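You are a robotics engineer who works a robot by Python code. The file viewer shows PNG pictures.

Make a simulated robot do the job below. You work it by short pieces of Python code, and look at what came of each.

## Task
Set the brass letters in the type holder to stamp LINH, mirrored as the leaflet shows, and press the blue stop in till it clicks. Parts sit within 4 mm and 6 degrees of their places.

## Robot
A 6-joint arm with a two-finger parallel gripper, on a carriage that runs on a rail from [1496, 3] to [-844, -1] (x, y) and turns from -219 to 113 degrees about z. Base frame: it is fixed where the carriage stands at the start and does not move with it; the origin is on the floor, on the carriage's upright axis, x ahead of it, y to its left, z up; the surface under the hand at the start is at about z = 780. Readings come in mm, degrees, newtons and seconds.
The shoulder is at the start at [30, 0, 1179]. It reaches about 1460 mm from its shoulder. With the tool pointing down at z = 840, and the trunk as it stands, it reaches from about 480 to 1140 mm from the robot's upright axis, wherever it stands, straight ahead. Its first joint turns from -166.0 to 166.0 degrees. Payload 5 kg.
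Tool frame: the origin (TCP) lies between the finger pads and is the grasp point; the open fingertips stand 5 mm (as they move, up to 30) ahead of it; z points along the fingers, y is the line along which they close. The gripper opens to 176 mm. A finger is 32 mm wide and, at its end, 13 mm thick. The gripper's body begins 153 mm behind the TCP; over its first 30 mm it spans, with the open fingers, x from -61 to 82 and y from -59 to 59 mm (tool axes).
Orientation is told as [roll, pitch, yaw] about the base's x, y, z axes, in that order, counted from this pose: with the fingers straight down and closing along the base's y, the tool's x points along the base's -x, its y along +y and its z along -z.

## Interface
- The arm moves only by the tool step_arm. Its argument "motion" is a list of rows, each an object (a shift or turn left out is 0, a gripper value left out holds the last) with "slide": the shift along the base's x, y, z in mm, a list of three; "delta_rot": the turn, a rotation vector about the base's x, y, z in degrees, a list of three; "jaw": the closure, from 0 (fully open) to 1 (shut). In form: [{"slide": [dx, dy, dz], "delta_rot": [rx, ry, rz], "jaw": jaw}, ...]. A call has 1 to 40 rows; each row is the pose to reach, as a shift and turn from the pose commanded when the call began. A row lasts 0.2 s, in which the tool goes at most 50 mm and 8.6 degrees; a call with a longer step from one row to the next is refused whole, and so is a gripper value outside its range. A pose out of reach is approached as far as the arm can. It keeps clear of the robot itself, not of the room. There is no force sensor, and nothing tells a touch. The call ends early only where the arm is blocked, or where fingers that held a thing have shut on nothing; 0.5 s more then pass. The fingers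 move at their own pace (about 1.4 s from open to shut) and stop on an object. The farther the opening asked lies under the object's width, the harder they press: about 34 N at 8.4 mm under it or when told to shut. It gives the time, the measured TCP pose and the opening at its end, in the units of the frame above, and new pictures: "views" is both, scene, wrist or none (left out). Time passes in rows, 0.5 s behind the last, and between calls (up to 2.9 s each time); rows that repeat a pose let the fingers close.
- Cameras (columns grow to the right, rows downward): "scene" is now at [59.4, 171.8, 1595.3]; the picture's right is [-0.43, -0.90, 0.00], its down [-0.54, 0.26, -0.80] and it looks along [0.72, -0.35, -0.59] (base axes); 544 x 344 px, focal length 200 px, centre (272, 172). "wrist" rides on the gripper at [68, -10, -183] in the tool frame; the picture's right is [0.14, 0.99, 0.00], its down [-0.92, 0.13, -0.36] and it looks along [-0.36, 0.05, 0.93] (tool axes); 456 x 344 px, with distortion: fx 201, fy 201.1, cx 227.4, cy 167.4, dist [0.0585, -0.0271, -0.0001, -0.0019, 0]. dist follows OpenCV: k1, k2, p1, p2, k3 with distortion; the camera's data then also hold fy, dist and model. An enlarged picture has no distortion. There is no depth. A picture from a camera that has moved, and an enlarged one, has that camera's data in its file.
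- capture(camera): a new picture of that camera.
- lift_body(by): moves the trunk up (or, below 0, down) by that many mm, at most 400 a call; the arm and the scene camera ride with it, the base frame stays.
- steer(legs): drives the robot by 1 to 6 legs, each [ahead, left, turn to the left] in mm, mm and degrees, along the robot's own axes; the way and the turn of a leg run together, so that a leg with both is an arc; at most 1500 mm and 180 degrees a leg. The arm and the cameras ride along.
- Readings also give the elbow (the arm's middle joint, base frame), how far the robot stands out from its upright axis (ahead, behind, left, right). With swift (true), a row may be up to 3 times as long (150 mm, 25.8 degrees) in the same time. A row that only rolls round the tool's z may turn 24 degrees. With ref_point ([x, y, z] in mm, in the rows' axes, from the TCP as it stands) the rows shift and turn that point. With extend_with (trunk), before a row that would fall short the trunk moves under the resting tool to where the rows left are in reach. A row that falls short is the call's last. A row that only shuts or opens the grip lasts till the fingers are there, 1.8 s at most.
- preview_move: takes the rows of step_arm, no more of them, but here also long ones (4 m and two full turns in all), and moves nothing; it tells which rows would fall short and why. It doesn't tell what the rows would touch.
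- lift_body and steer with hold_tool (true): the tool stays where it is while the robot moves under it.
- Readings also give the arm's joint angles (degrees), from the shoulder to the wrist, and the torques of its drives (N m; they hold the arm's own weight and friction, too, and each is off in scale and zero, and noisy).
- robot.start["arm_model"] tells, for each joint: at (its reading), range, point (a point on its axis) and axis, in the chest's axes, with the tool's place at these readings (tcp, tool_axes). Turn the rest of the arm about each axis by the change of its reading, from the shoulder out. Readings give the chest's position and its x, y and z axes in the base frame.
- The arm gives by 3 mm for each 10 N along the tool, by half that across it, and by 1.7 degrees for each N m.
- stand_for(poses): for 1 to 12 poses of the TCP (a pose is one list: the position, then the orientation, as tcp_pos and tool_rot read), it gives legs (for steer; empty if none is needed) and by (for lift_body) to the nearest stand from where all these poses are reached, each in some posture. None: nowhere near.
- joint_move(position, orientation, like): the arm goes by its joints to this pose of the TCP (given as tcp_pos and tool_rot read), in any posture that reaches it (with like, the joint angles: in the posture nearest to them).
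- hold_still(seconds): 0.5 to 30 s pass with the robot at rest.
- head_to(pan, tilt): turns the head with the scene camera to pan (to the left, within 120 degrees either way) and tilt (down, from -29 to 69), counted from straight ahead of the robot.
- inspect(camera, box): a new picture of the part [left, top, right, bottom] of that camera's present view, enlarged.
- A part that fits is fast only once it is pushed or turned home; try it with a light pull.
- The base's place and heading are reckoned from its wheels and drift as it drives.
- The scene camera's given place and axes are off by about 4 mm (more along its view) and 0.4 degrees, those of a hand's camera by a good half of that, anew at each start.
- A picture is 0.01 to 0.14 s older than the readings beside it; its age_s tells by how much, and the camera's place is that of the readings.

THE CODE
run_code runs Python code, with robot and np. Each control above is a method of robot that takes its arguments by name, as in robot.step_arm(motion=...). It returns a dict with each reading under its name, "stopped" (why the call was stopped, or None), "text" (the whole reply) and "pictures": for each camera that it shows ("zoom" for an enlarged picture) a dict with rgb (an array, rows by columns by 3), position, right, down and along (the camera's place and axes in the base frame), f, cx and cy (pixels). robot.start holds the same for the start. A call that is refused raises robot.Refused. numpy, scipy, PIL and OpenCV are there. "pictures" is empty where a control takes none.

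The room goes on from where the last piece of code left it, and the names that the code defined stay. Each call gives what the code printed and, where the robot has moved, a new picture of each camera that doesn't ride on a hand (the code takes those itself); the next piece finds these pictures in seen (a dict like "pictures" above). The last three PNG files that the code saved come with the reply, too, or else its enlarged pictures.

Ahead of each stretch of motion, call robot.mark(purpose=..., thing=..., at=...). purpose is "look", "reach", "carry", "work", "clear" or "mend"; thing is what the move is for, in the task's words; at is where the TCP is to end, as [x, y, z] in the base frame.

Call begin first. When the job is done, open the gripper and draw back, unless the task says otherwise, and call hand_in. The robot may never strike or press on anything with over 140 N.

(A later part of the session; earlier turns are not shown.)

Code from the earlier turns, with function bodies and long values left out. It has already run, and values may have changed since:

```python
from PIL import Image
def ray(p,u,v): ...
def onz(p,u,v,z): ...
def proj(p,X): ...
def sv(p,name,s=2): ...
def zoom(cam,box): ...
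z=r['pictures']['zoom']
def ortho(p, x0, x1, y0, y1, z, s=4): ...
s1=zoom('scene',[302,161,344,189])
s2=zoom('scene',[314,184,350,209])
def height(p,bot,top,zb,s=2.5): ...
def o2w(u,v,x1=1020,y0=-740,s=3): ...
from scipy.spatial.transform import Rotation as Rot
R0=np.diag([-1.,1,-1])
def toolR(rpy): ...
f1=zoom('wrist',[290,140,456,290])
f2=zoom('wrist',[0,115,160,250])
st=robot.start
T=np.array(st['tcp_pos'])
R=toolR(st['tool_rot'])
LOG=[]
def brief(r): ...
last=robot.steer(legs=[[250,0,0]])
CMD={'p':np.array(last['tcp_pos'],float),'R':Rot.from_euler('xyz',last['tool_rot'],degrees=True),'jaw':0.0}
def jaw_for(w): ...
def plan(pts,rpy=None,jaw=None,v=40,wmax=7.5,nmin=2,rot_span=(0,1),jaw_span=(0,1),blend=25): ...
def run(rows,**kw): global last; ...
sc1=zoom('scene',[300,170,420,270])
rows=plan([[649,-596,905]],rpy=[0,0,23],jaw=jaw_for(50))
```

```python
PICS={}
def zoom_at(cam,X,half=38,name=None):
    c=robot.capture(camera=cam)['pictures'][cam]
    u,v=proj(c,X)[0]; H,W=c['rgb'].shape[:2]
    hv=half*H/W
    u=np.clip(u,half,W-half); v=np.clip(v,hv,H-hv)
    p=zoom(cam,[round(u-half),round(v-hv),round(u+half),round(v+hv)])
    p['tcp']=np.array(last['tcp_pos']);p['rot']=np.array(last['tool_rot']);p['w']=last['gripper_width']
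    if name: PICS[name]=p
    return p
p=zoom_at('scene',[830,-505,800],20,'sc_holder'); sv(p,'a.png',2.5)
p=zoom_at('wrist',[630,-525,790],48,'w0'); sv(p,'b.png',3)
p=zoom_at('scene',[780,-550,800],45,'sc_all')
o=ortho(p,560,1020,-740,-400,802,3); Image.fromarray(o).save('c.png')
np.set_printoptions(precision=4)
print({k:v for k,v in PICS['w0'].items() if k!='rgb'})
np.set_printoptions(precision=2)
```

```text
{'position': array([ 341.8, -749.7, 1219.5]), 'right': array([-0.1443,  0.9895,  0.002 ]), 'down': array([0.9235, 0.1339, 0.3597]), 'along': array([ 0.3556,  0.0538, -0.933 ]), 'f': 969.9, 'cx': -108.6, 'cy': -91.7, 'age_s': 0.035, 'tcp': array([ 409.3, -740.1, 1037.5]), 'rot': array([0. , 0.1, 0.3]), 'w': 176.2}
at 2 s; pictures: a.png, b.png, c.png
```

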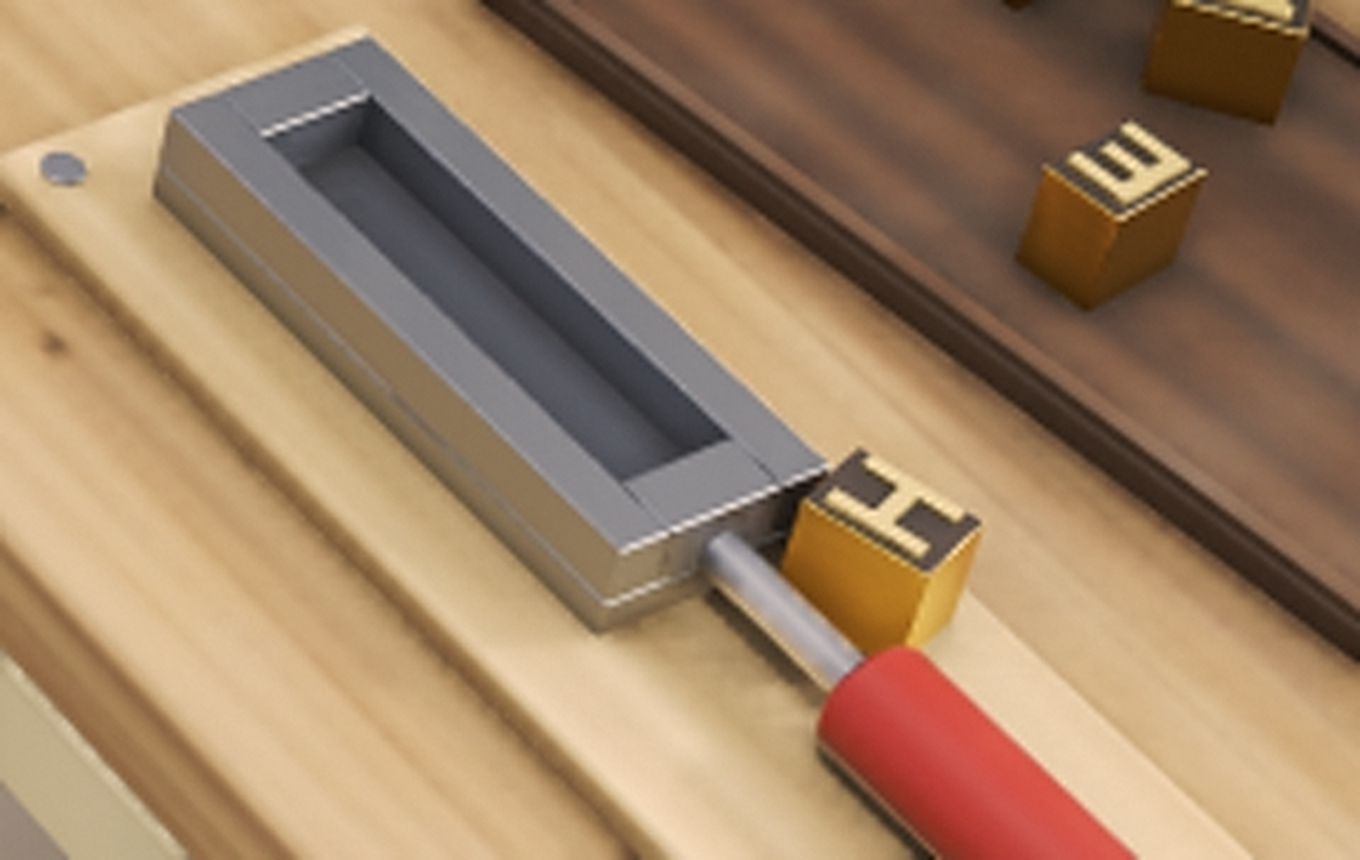

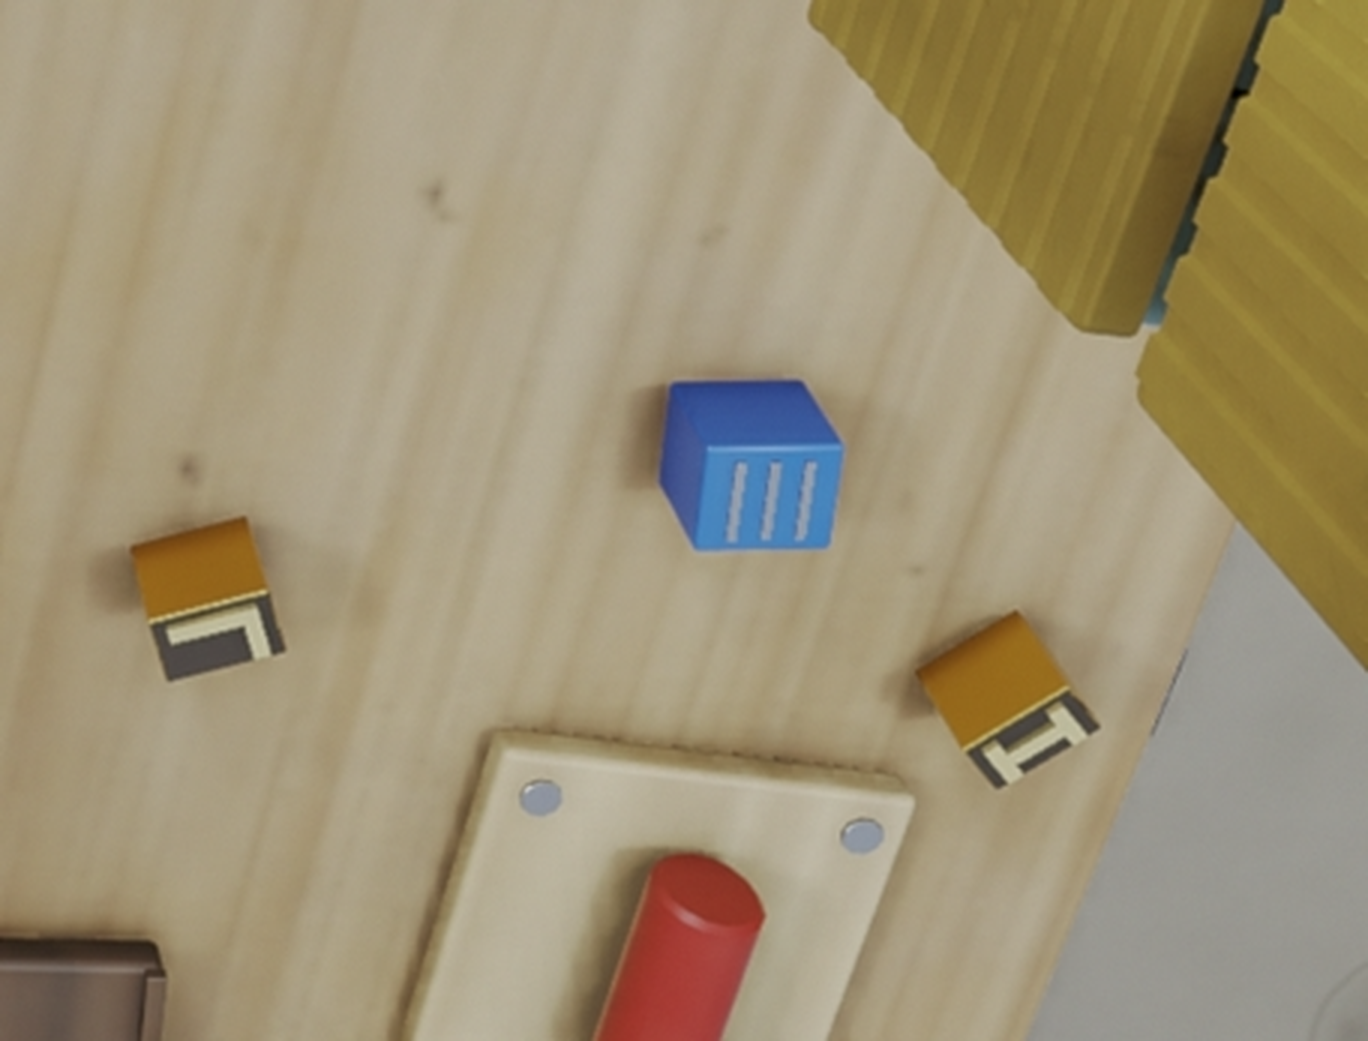

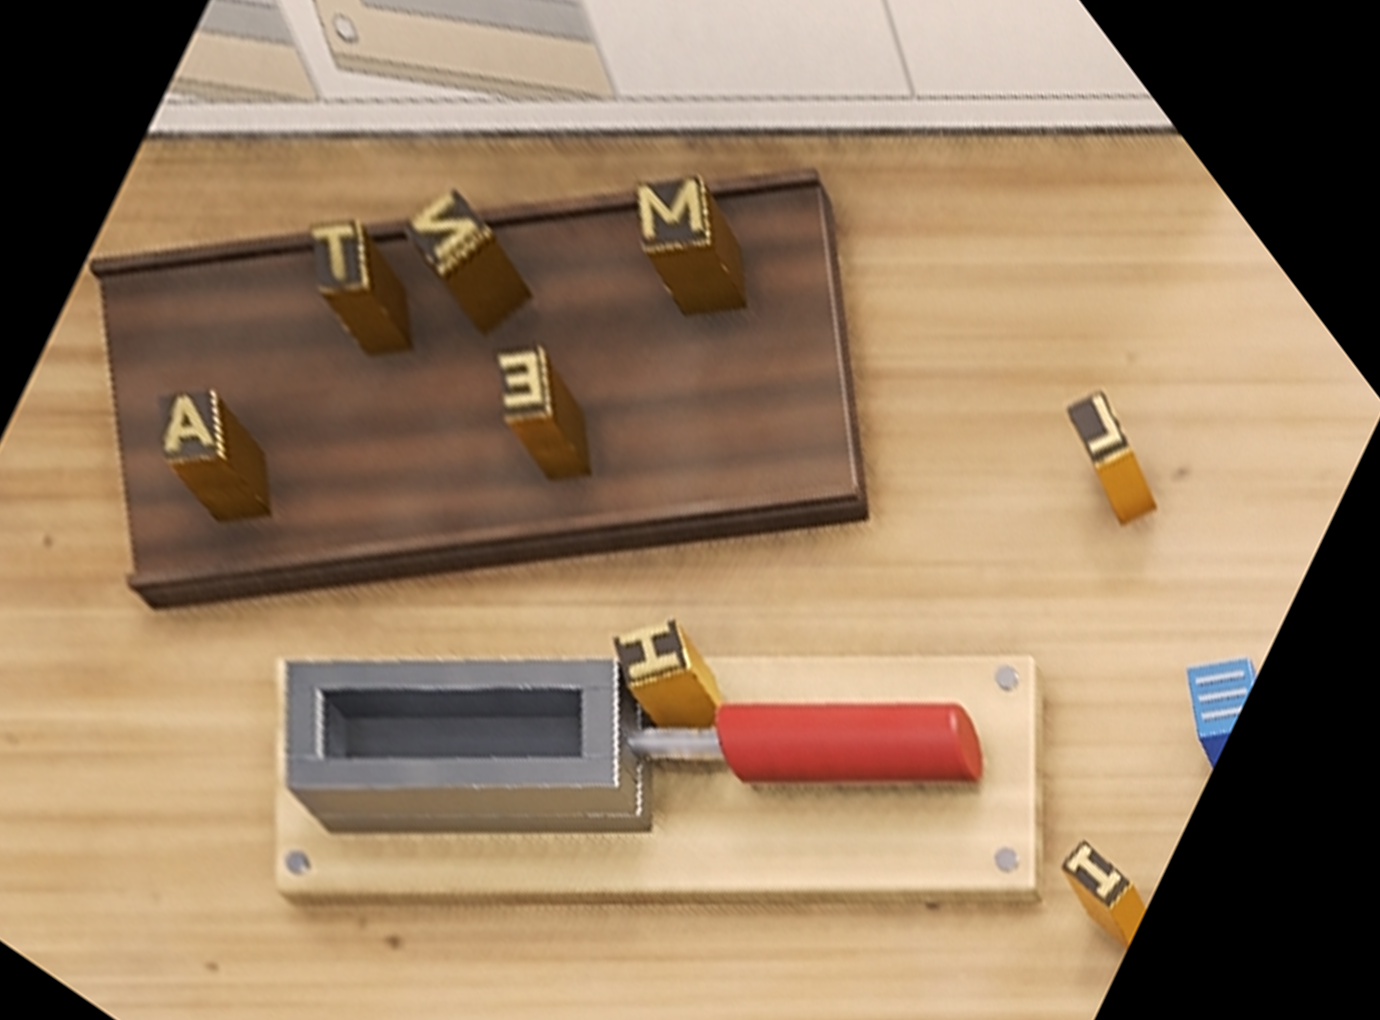

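```python
print(onz(PICS['w0'],216/3,635/3,802), o2w(1098,427))
robot.mark(purpose='reach',thing='brass letter L',at=[654,-597,823])
run(plan([[654,-597,890]],rpy=[0,0,23],jaw=jaw_for(50),v=45))
c=robot.capture(camera='wrist')['pictures']['wrist']; sv(c,'a.png',2.5)
p=zoom_at('wrist',[654,-597,825],50,'w1'); sv(p,'b.png',3)
```

```text
[ 656.19 -607.2   802.  ] [ 654.   -597.67]
cmd [ 654. -597.  890.] [ 0.  0. 23.] rows 10
t 4.5 tcp [653.6, -597.3, 888.3] rot [0.1, 0.4, 23.1] w 49.7 stopped None
  q [58.5, 42.0, 0.0, 113.6, -0.9, 24.6, -80.4] tau [-5.23, -56.78, -0.32, -6.78, 0.01, 0.63, 1.15]
at 4 s; pictures: scene, a.png, b.png
```

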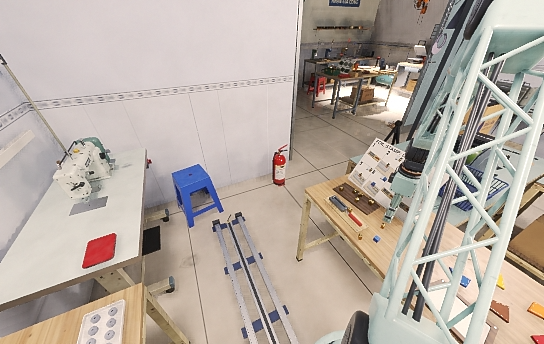

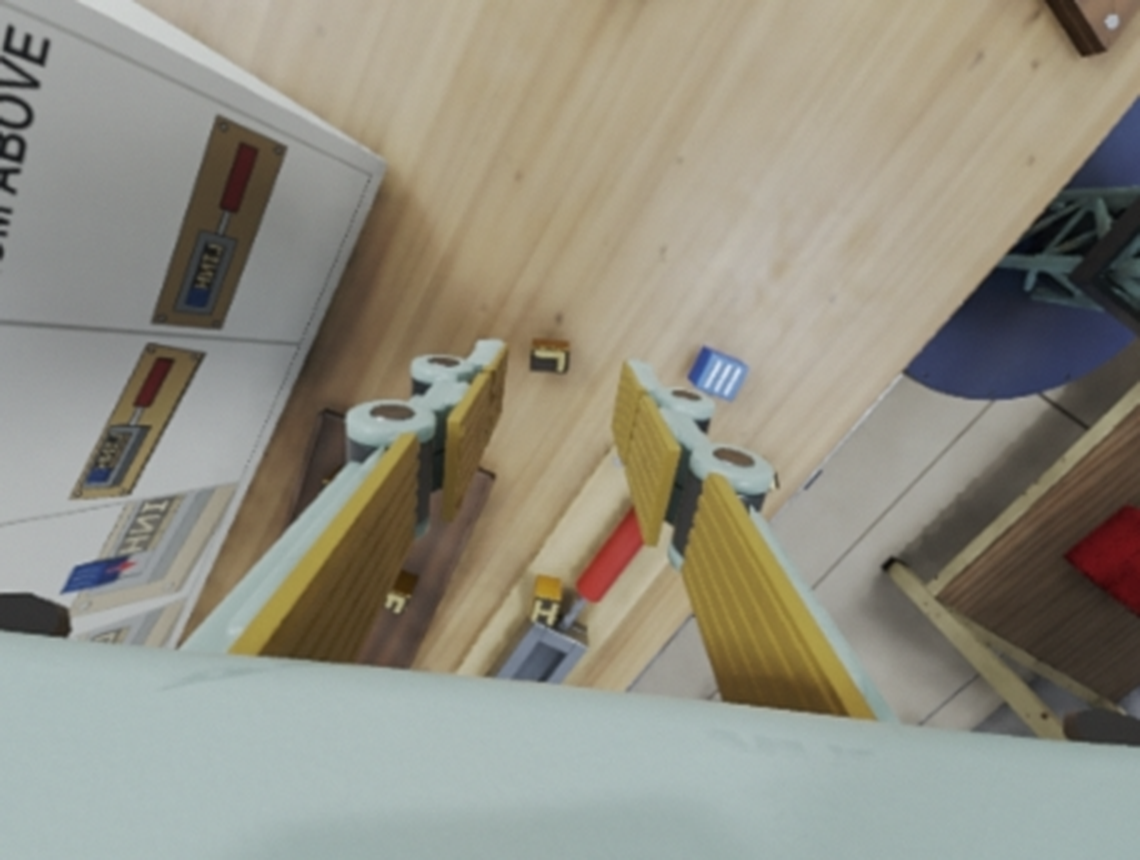

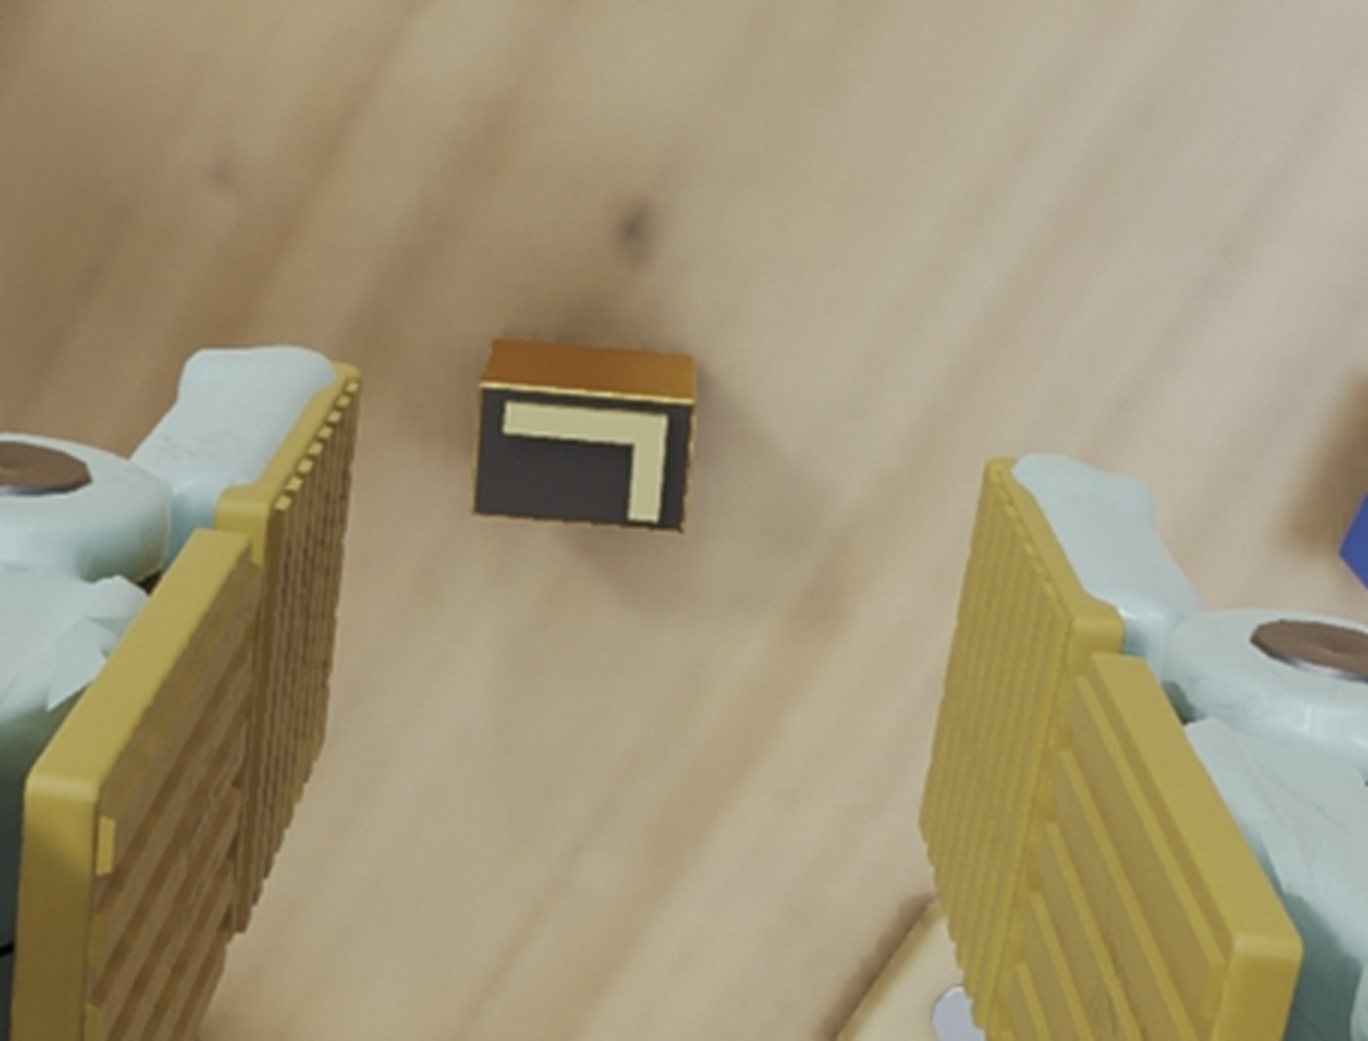

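```python
def zoom_px(cam,u,v,half,name=None):
    W,H=(456,344) if cam=='wrist' else (544,344)
    hv=half*H/W
    u=np.clip(u,half,W-half); v=np.clip(v,hv,H-hv)
    p=zoom(cam,[round(u-half),round(v-hv),round(u+half),round(v+hv)])
    p['tcp']=np.array(last['tcp_pos']);p['rot']=np.array(last['tool_rot']);p['w']=last['gripper_width']
    if name: PICS[name]=p
    return p
p=zoom_px('wrist',86,95,50,'leaf'); Image.fromarray(p['rgb']).rotate(-75,expand=True,resample=Image.BICUBIC).resize((900,1060)).save('a.png')
p=zoom_px('wrist',270,160,42,'w1_blue'); sv(p,'b.png',3)
p=zoom_px('wrist',222,246,36,'w1_H'); sv(p,'c.png',3)
p=zoom_at('scene',[654,-597,840],22,'sc1')
```

```text
at 4 s; pictures: a.png, b.png, c.png
```

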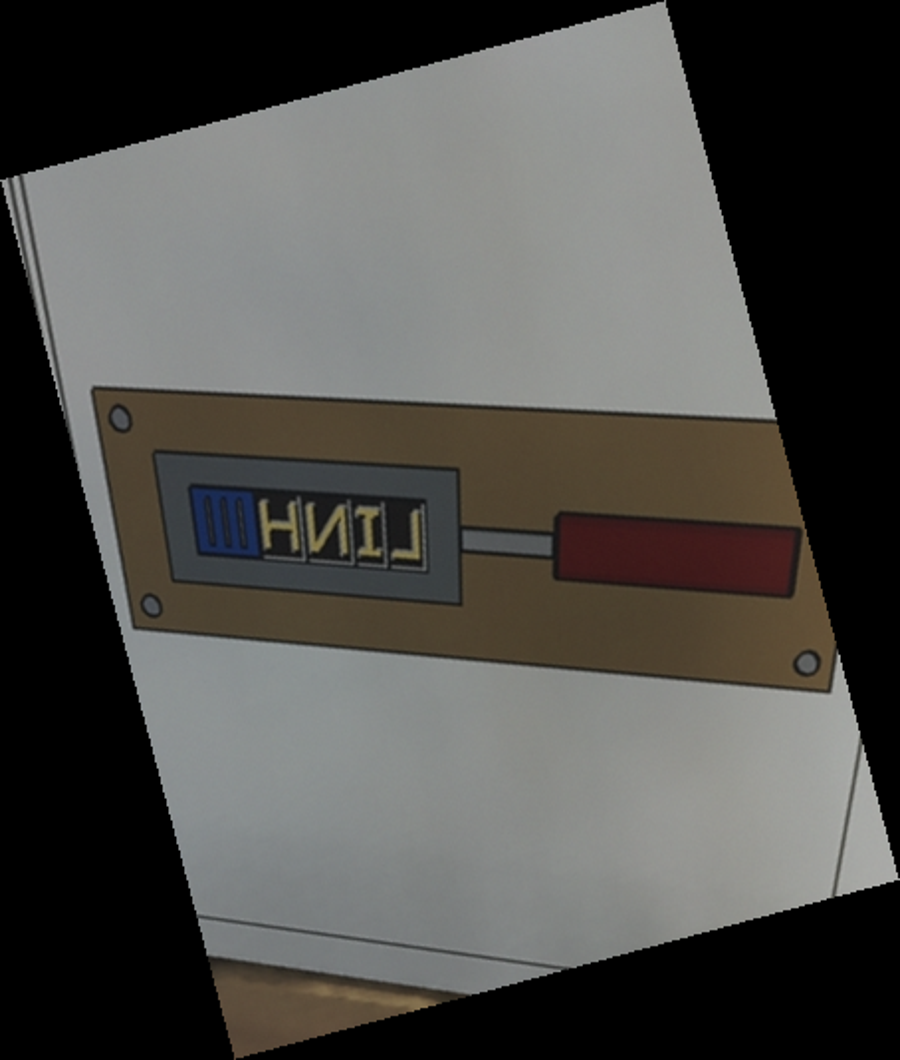

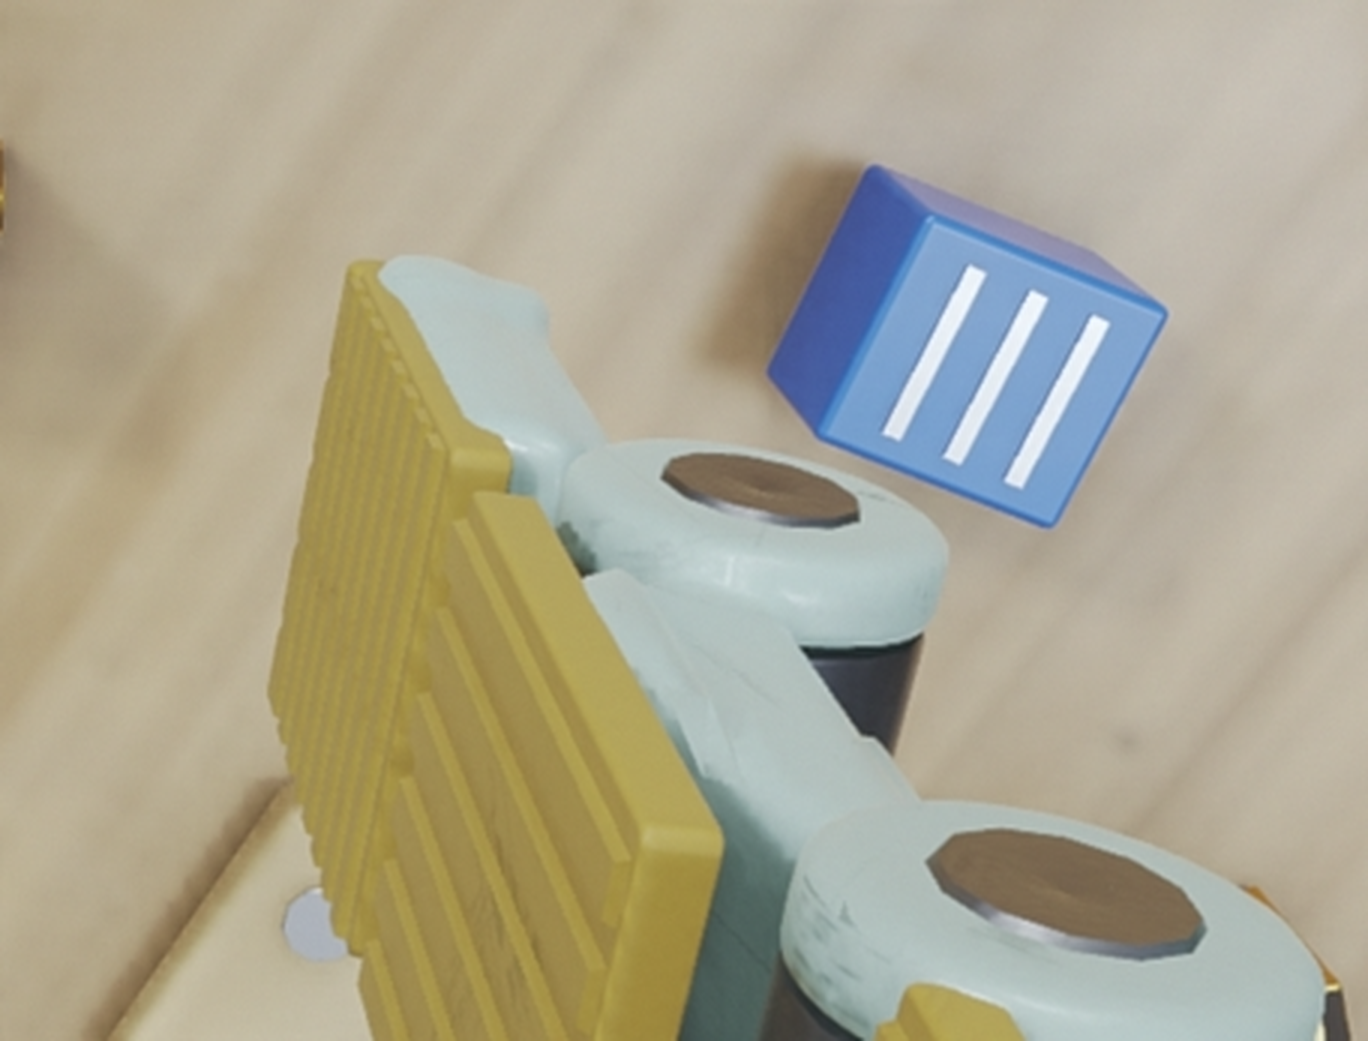

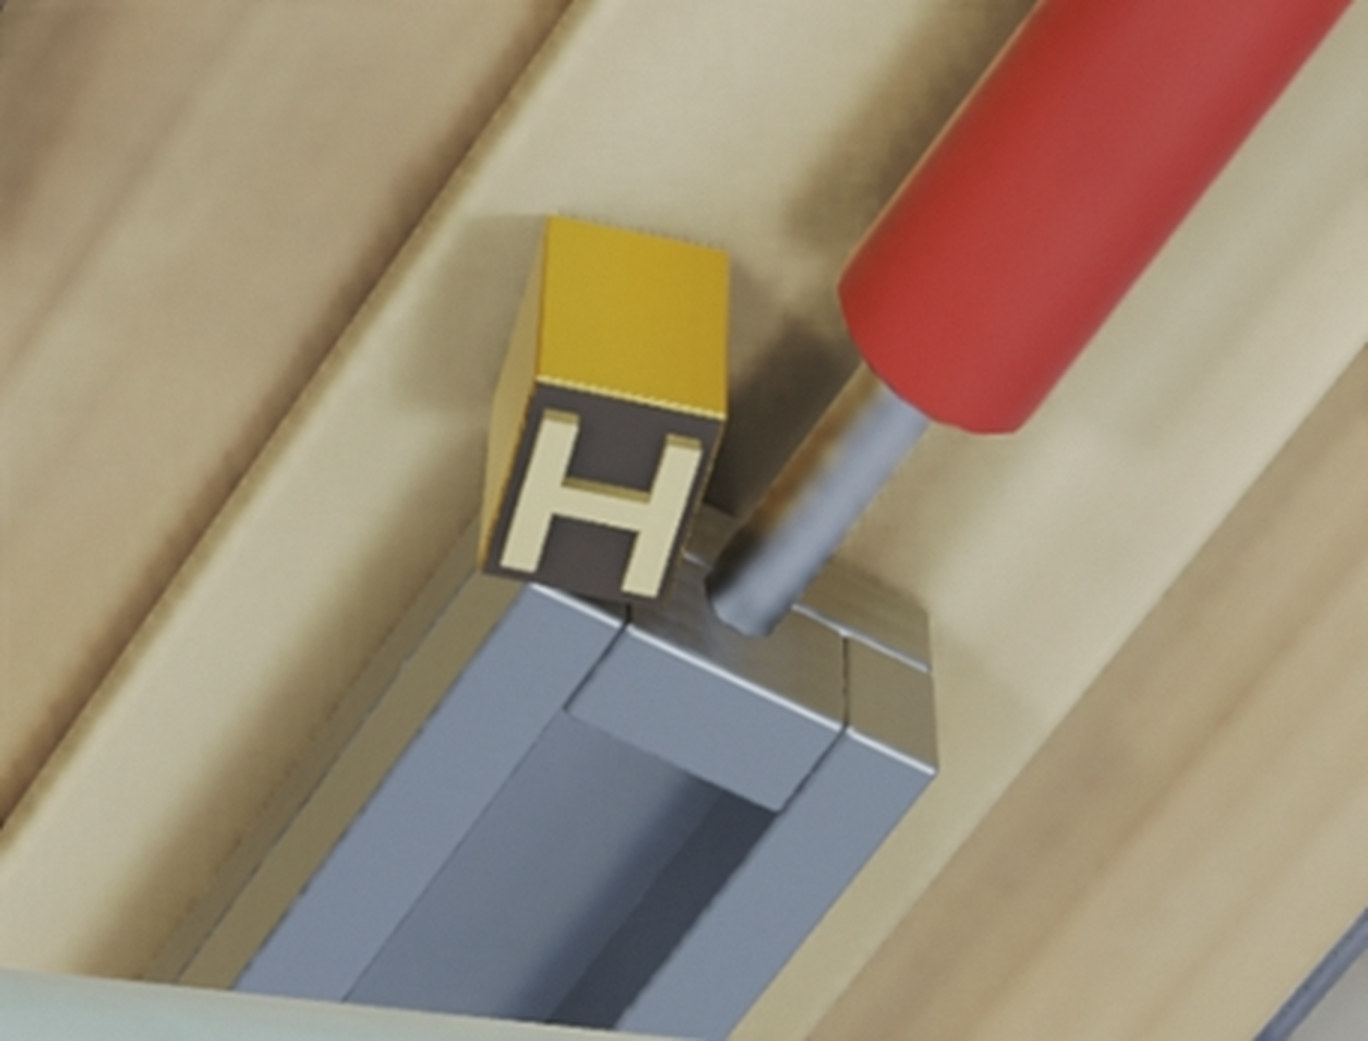

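```python
from scipy.optimize import least_squares
for f,n in ((f1,'f1'),(f2,'f2')):
    f['tcp']=np.array(robot.start['tcp_pos']);f['rot']=np.array(robot.start['tool_rot']);f['w']=176.2;PICS[n]=f
PAR={}  # name -> [value, prior, sigma]
def par(n,v,s): PAR[n]=[v,v,s]
for k in 'xyz': par('c'+k,0,2.5); par('r'+k,0,0.25)
par('zt',780,10); par('hb',6,1.5); par('hl',21.5,2); par('dl',22,2); par('hB',20,2); par('dB',22,2); par('wB',23,2)
par('fw',15.5,1); par('e176',5,0.7); par('e50',29,4); par('pad',0,0.7)
par('hh',18,2); par('pw',23,2); par('pl',87,3); par('ww',10,1); par('we',12,1.5); par('pd',12,2); par('htray',4,2)
for n,(x,y,a,w) in dict(L=(654,-600,23,13),I=(655,-450,35,11),H=(803,-523,105,17),N=(870,-662,-50,19),B=(611,-510,100,None),P=(826,-500,0,None),T=(907,-655,8,17),E=(845,-612,8,15)).items():
    par(n+'x',x,30);par(n+'y',y,30);par(n+'a',a,20)
    if w: par('w'+n,w,3)
def rz(a): a=np.radians(a); return np.array([[np.cos(a),-np.sin(a),0],[np.sin(a),np.cos(a),0],[0,0,1]])
def point(V,key):
    k=key[0]
    if k=='pt': return np.array([V[key[1]+'x'],V[key[1]+'y'],V['zt'] if key[2]=='t' else V[key[1]+'z']])
    if k in ('L','I','H','N','B','T','E'):
        sx,sy,top=key[1:]
        z0=V['zt']+(V['hb'] if k=='H' else V['htray'] if k in 'NTE' else 0)
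        d,h=(V['dB'],V['hB']) if k=='B' else (V['dl'],V['hl'])
        return np.array([V[k+'x'],V[k+'y'],z0])+rz(V[k+'a'])@np.array([sx*V['w'+k]/2,sy*d/2,top*h])
    if k in ('Pi','Po'):
        ex,sy,top=key[1:]
        if k=='Pi': loc=[ex*V['pl'],sy*V['pw']/2,V['hh']-(1-top)*V['pd']]
        else: loc=[ex*V['pl']+(2*ex-1)*V['we'],sy*(V['pw']/2+V['ww']),V['hh']*top]
        return np.array([V['Px'],V['Py'],V['zt']+V['hb']])+rz(V['Pa'])@np.array(loc)
VIEW={}
def view_id(p):
    k=tuple(np.round(np.r_[p['tcp'],p['rot']],1))
    if k not in VIEW:
        VIEW[k]='v%d'%len(VIEW)
        for a in 'xyz': par(VIEW[k]+'t'+a,0,0.25); par(VIEW[k]+'r'+a,0,0.07)
    return VIEW[k]
def toolpose(V,p):
    v=view_id(p)
    T=p['tcp']+np.array([V.get(v+'t'+a,0) for a in 'xyz'])
    R=Rot.from_rotvec([V.get(v+'r'+a,0) for a in 'xyz'],degrees=True).as_matrix()@toolR(p['rot'])
    return T,R
def nominal(p):
    R=toolR(p['rot']); return R.T@(p['position']-p['tcp']),R.T@np.stack([p['right'],p['down'],p['along']],1)
for n in ('f1','w0','w1'): 
    a,b=nominal(PICS[n]); print(a,Rot.from_matrix(b).as_euler('xyz',degrees=True))
C0=np.mean([nominal(PICS[n])[0] for n in ('f1','w0','w1')],0)
A0=Rot.from_matrix([nominal(PICS[n])[1] for n in ('f1','w0','w1')]).mean().as_matrix()
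def corr(V,p):
    T,R=toolpose(V,p)
    c=C0+np.array([V['c'+a] for a in 'xyz']); A=R@Rot.from_rotvec([V['r'+a] for a in 'xyz'],degrees=True).as_matrix()@A0
    q=dict(p); q.update(position=T+R@c,right=A[:,0],down=A[:,1],along=A[:,2],T=T,R=R); return q
OBS=[]
def ob(pic,s,d,sig=2.5):
    view_id(PICS[pic])
    for k,uv in d.items(): OBS.append((pic,k,np.array(uv)/s,sig/s))
def wpoint(V,q,k):
    if k[0]=='F': return q['T']+q['R']@np.array([k[1]*V['fw'],k[2]*(q['w']/2+V['pad']),V[k[3]]])
    if k[0]=='held':
        n,sx,sy,top=k[1:]; b=n[0]
        d,h=(V['dB'],V['hB']) if b=='B' else (V['dl'],V['hl'])
        loc=np.array([V['g'+n+a] for a in 'xyz'])+Rot.from_rotvec([V['g'+n+'r'+a] for a in 'xyz'],degrees=True).apply([sx*V['w'+b]/2,sy*d/2,(top-1)*h])
        return q['T']+q['R']@R0@loc
    if k[0]=='set':
        n,sx,sy,top=k[1:]; b=n[0]
        d,h=(V['dB'],V['hB']) if b=='B' else (V['dl'],V['hl'])
        loc=np.array([V['s'+n+'x'],V['s'+n+'y'],V['hh']-V['pd']+V['s'+n+'z']])+rz(V['s'+n+'a'])@np.array([sx*V['w'+b]/2,sy*d/2,top*h])
        return np.array([V['Px'],V['Py'],V['zt']+V['hb']])+rz(V['Pa'])@loc
    return point(V,k)
def val(): return {n:v[0] for n,v in PAR.items()}
def solve(show=None,thr=2.2):
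    names=list(PAR); x0=np.array([PAR[n][0] for n in names],float); pr=np.array([PAR[n][1] for n in names]); sg=np.array([PAR[n][2] for n in names])
    def res(x):
        V=dict(zip(names,x)); Q={n:corr(V,PICS[n]) for n in {o[0] for o in OBS}}
        out=[(proj(Q[pic],wpoint(V,Q[pic],k))[0]-uv)/s for pic,k,uv,s in OBS]
        return np.r_[np.concatenate(out),(x-pr)/sg]
    s=least_squares(res,x0,x_scale=sg,max_nfev=12,diff_step=None)
    sd=np.sqrt(np.diag(np.linalg.inv(s.jac.T@s.jac)))
    for n,v in zip(names,s.x): PAR[n][0]=v
    e=s.fun[:2*len(OBS)].reshape(-1,2)
    print('rms',np.sqrt((e**2).mean()))
    for o,ee in zip(OBS,e):
        if np.abs(ee).max()>thr: print('  out',o[0],o[1],ee)
    print('; '.join('%s %.2f(%.2f)'%(n,v,d) for n,v,d in zip(names,s.x,sd) if (show(n) if show else n[0]!='v')))
for n,(x,y) in dict(k1=(625,-595),k3=(640,-470),s1=(690,-520),s2=(690,-460)).items(): par(n+'x',x,40);par(n+'y',y,40)
par('s1z',786,3);par('s2z',786,3)
ob('w0',3,{('L',-1,-1,0):(131,549),('L',-1,1,0):(246,517),('L',-1,-1,1):(149,621),('L',-1,1,1):(269,591),('L',1,-1,1):(168,681),('L',1,1,1):(285,652),
 ('B',-1,1,0):(670,380),('B',1,1,0):(803,380),('B',-1,1,1):(708,447),('B',1,1,1):(844,445),('B',-1,-1,1):(695,550),('B',1,-1,1):(830,548),('B',-1,-1,0):(659,480),
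 ('I',-1,-1,0):(916,673),('I',-1,1,0):(1018,610),('I',-1,-1,1):(965,750),('I',-1,1,1):(1069,686),('I',1,-1,1):(999,790),('I',1,1,1):(1100,727),
 ('pt','s1','z'):(541,797),('pt','s2','z'):(862,835),('pt','k1','t'):(189,467),('pt','k3','t'):(916,570)})
ob('w1',3,{('L',-1,-1,0):(492,339),('L',-1,1,0):(696,356),('L',-1,-1,1):(480,383),('L',-1,1,1):(696,401),('L',1,-1,1):(472,514),('L',1,1,1):(685,532),('pt','k1','t'):(634,230)})
ob('w1_blue',3,{('B',-1,1,0):(871,162),('B',-1,-1,0):(766,374),('B',-1,1,1):(930,215),('B',1,1,1):(1170,311),('B',-1,-1,1):(818,437),('B',1,-1,1):(1052,530),('pt','s1','z'):(321,924),('pt','k3','t'):(1126,741)})
ob('w1',3,{('F',1,-1,'e50'):(360,368),('F',-1,-1,'e50'):(325,745),('F',1,1,'e50'):(988,461),('F',-1,1,'e50'):(919,820)},4)
ob('f1',2.5,{('F',-1,1,'e176'):(231,278),('F',1,1,'e176'):(281,115)}); ob('f2',2.5,{('F',-1,-1,'e176'):(896,325),('F',1,-1,'e176'):(890,120)})
ob('w1_H',3,{('H',-1,1,0):(549,215),('H',1,1,0):(729,253),('H',-1,1,1):(537,378),('H',1,1,1):(726,417),('H',-1,-1,1):(481,573),
 ('Po',0,-1,1):(533,585),('Po',0,1,1):(937,771),('Po',0,1,0):(928,615),('Pi',0,-1,1):(566,709),('Pi',0,1,1):(779,812)},3)
import time; t0=time.time(); solve(); print(time.time()-t0)
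sv(PICS['sc1'],'a.png',2.5)
```

```text
[  68.68   -9.92 -182.4 ] [-21.27   0.11  81.94]
[  67.87   -9.25 -181.88] [-21.18   0.1   82.  ]
[  68.6    -9.67 -183.74] [-21.28   0.07  82.13]
rms 0.3754230192376721
cx -1.20(0.53); rx -0.02(0.12); cy 2.72(0.48); ry 0.09(0.13); cz -0.58(0.94); rz -0.19(0.09); zt 777.40(1.36); hb 6.31(1.38); hl 21.46(0.28); dl 21.75(0.17); hB 20.00(0.37); dB 21.43(0.18); wB 23.33(0.19); fw 15.74(0.15); e176 4.97(0.66); e50 30.25(1.07); pad 0.10(0.24); hh 19.13(0.49); pw 22.53(0.41); pl 87.00(3.00); ww 9.75(0.26); we 11.16(0.32); pd 12.00(2.00); htray 4.00(2.00); Lx 659.60(0.52); Ly -601.93(0.38); La 26.26(0.45); wL 13.59(0.22); Ix 660.21(0.63); Iy -452.22(0.67); Ia 49.12(1.04); wI 11.43(0.50); Hx 805.68(1.36); Hy -519.30(0.82); Ha 106.94(0.68); wH 16.77(0.27); Nx 870.00(30.00); Ny -662.00(30.00); Na -50.00(20.00); wN 19.00(3.00); Bx 618.01(0.48); By -512.95(0.54); Ba 99.58(0.33); Px 830.18(1.58); Py -497.64(0.97); Pa 0.15(0.54); Tx 907.00(30.00); Ty -655.00(30.00); Ta 8.00(20.00); wT 17.00(3.00); Ex 845.00(30.00); Ey -612.00(30.00); Ea 8.00(20.00); wE 15.00(3.00); k1x 640.31(0.56); k1y -607.71(0.44); k3x 642.47(0.58); k3y -470.64(0.69); s1x 696.71(0.82); s1y -529.83(0.72); s2x 696.15(2.71); s2y -468.07(2.14); s1z 785.49(1.82); s2z 786.00(2.99)
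0.7376484870910645
at 4 s; pictures: a.png
```

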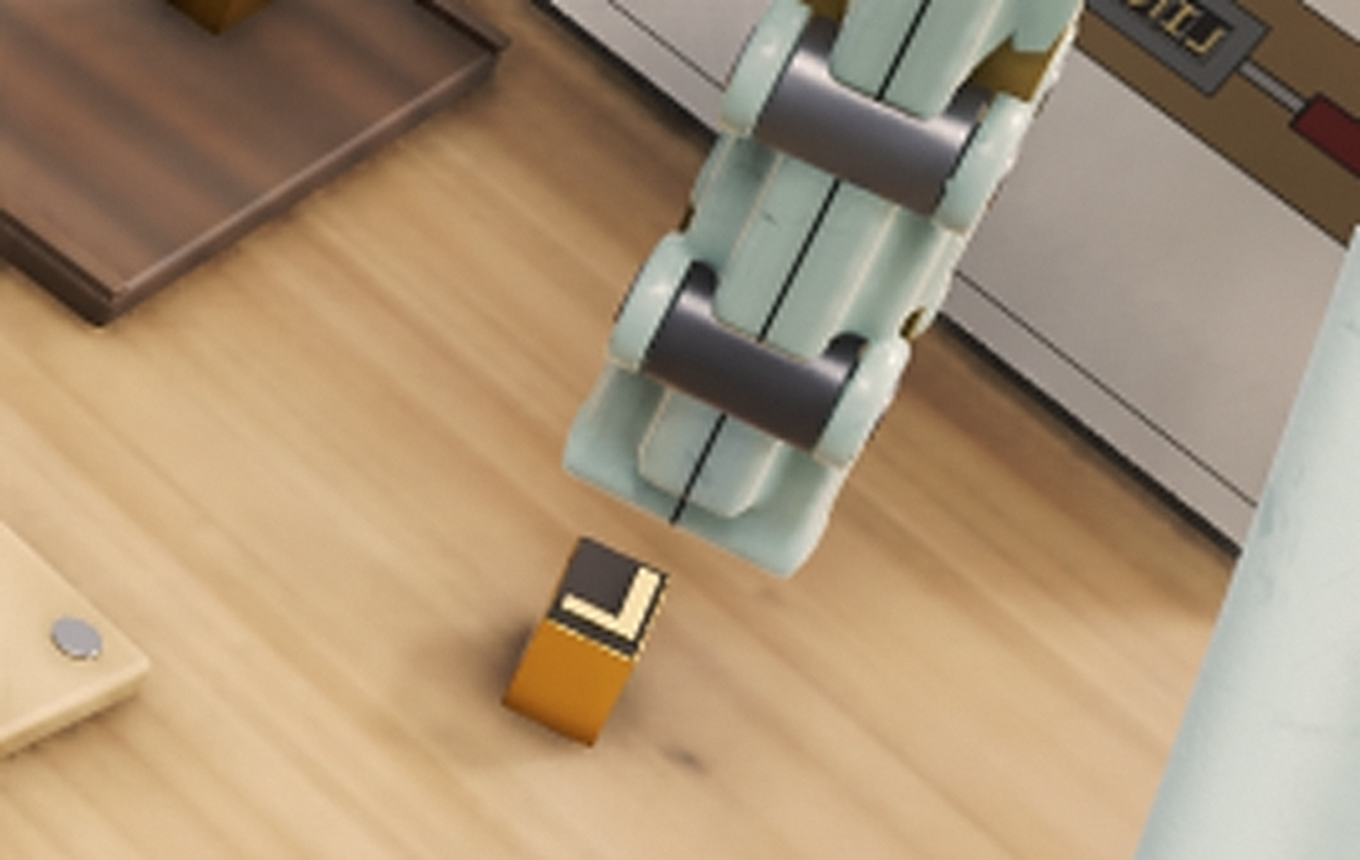

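```python
C0=np.array([68.3,-9.7,-182.8])
def view_id(p):
    k=tuple(np.round(np.r_[p['tcp'],p['rot']],1))
    if k not in VIEW:
        VIEW[k]='v%d'%len(VIEW)
        for a in 'xyz': par(VIEW[k]+'t'+a,0,0.45); par(VIEW[k]+'r'+a,0,0.08)
    return VIEW[k]
for n in PAR:
    if n[0]=='v': PAR[n][2]=0.45 if n[-2]=='t' else 0.08
def toolpose(V,p):
    v=view_id(p)
    if 'T0' not in p:
        Rc=np.stack([p['right'],p['down'],p['along']],1)@A0.T
        Rm=Rot.from_matrix([Rc,toolR(p['rot'])]).mean().as_matrix()
        p['R0']=Rm; p['T0']=0.5*(p['tcp']+p['position']-Rm@C0)
    T=p['T0']+np.array([V.get(v+'t'+a,0) for a in 'xyz'])
    R=Rot.from_rotvec([V.get(v+'r'+a,0) for a in 'xyz'],degrees=True).as_matrix()@p['R0']
    return T,R
PAR['e50'][1:]=[29.5,0.7]
solve(lambda n:n[0] in 'Lczeh')
V=val()
robot.mark(purpose='reach',thing='brass letter L',at=[V['Lx'],V['Ly'],823])
run(plan([[V['Lx'],V['Ly'],850],[V['Lx'],V['Ly'],823.5]],rpy=[0,0,V['La']],jaw=jaw_for(34),v=18,rot_span=(0,0.6)))
p=zoom_px('wrist',222,156,38,'w2'); sv(p,'a.png',3)
p=zoom_px('wrist',232,268,38,'w2_H'); sv(p,'b.png',3)
p=zoom_px('wrist',315,158,38,'w2_B'); sv(p,'c.png',3)
print(nominal(p)[0])
```

```text
rms 0.375878712798932
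cx -0.91(0.55); cy 2.65(0.54); cz -0.34(0.93); zt 778.15(1.45); hb 6.39(1.39); hl 21.41(0.28); hB 19.93(0.37); e176 4.82(0.57); e50 29.70(0.59); hh 19.10(0.49); htray 4.00(2.00); Lx 659.66(0.68); Ly -601.83(0.53); La 26.21(0.45)
cmd [ 659.66 -601.83  823.5 ] [ 0.    0.   26.21] rows 6
t 6.2 tcp [660.4, -601.2, 831.4] rot [1.2, 0.5, 26.1] w 34.7 stopped None
  q [58.2, 47.3, 0.0, 111.8, -0.8, 22.1, -83.2] tau [-0.92, -46.51, 1.96, -6.37, 0.33, -1.11, 0.88]
[  70.58   -7.29 -174.38]
at 8 s; pictures: scene, a.png, b.png, c.png
```

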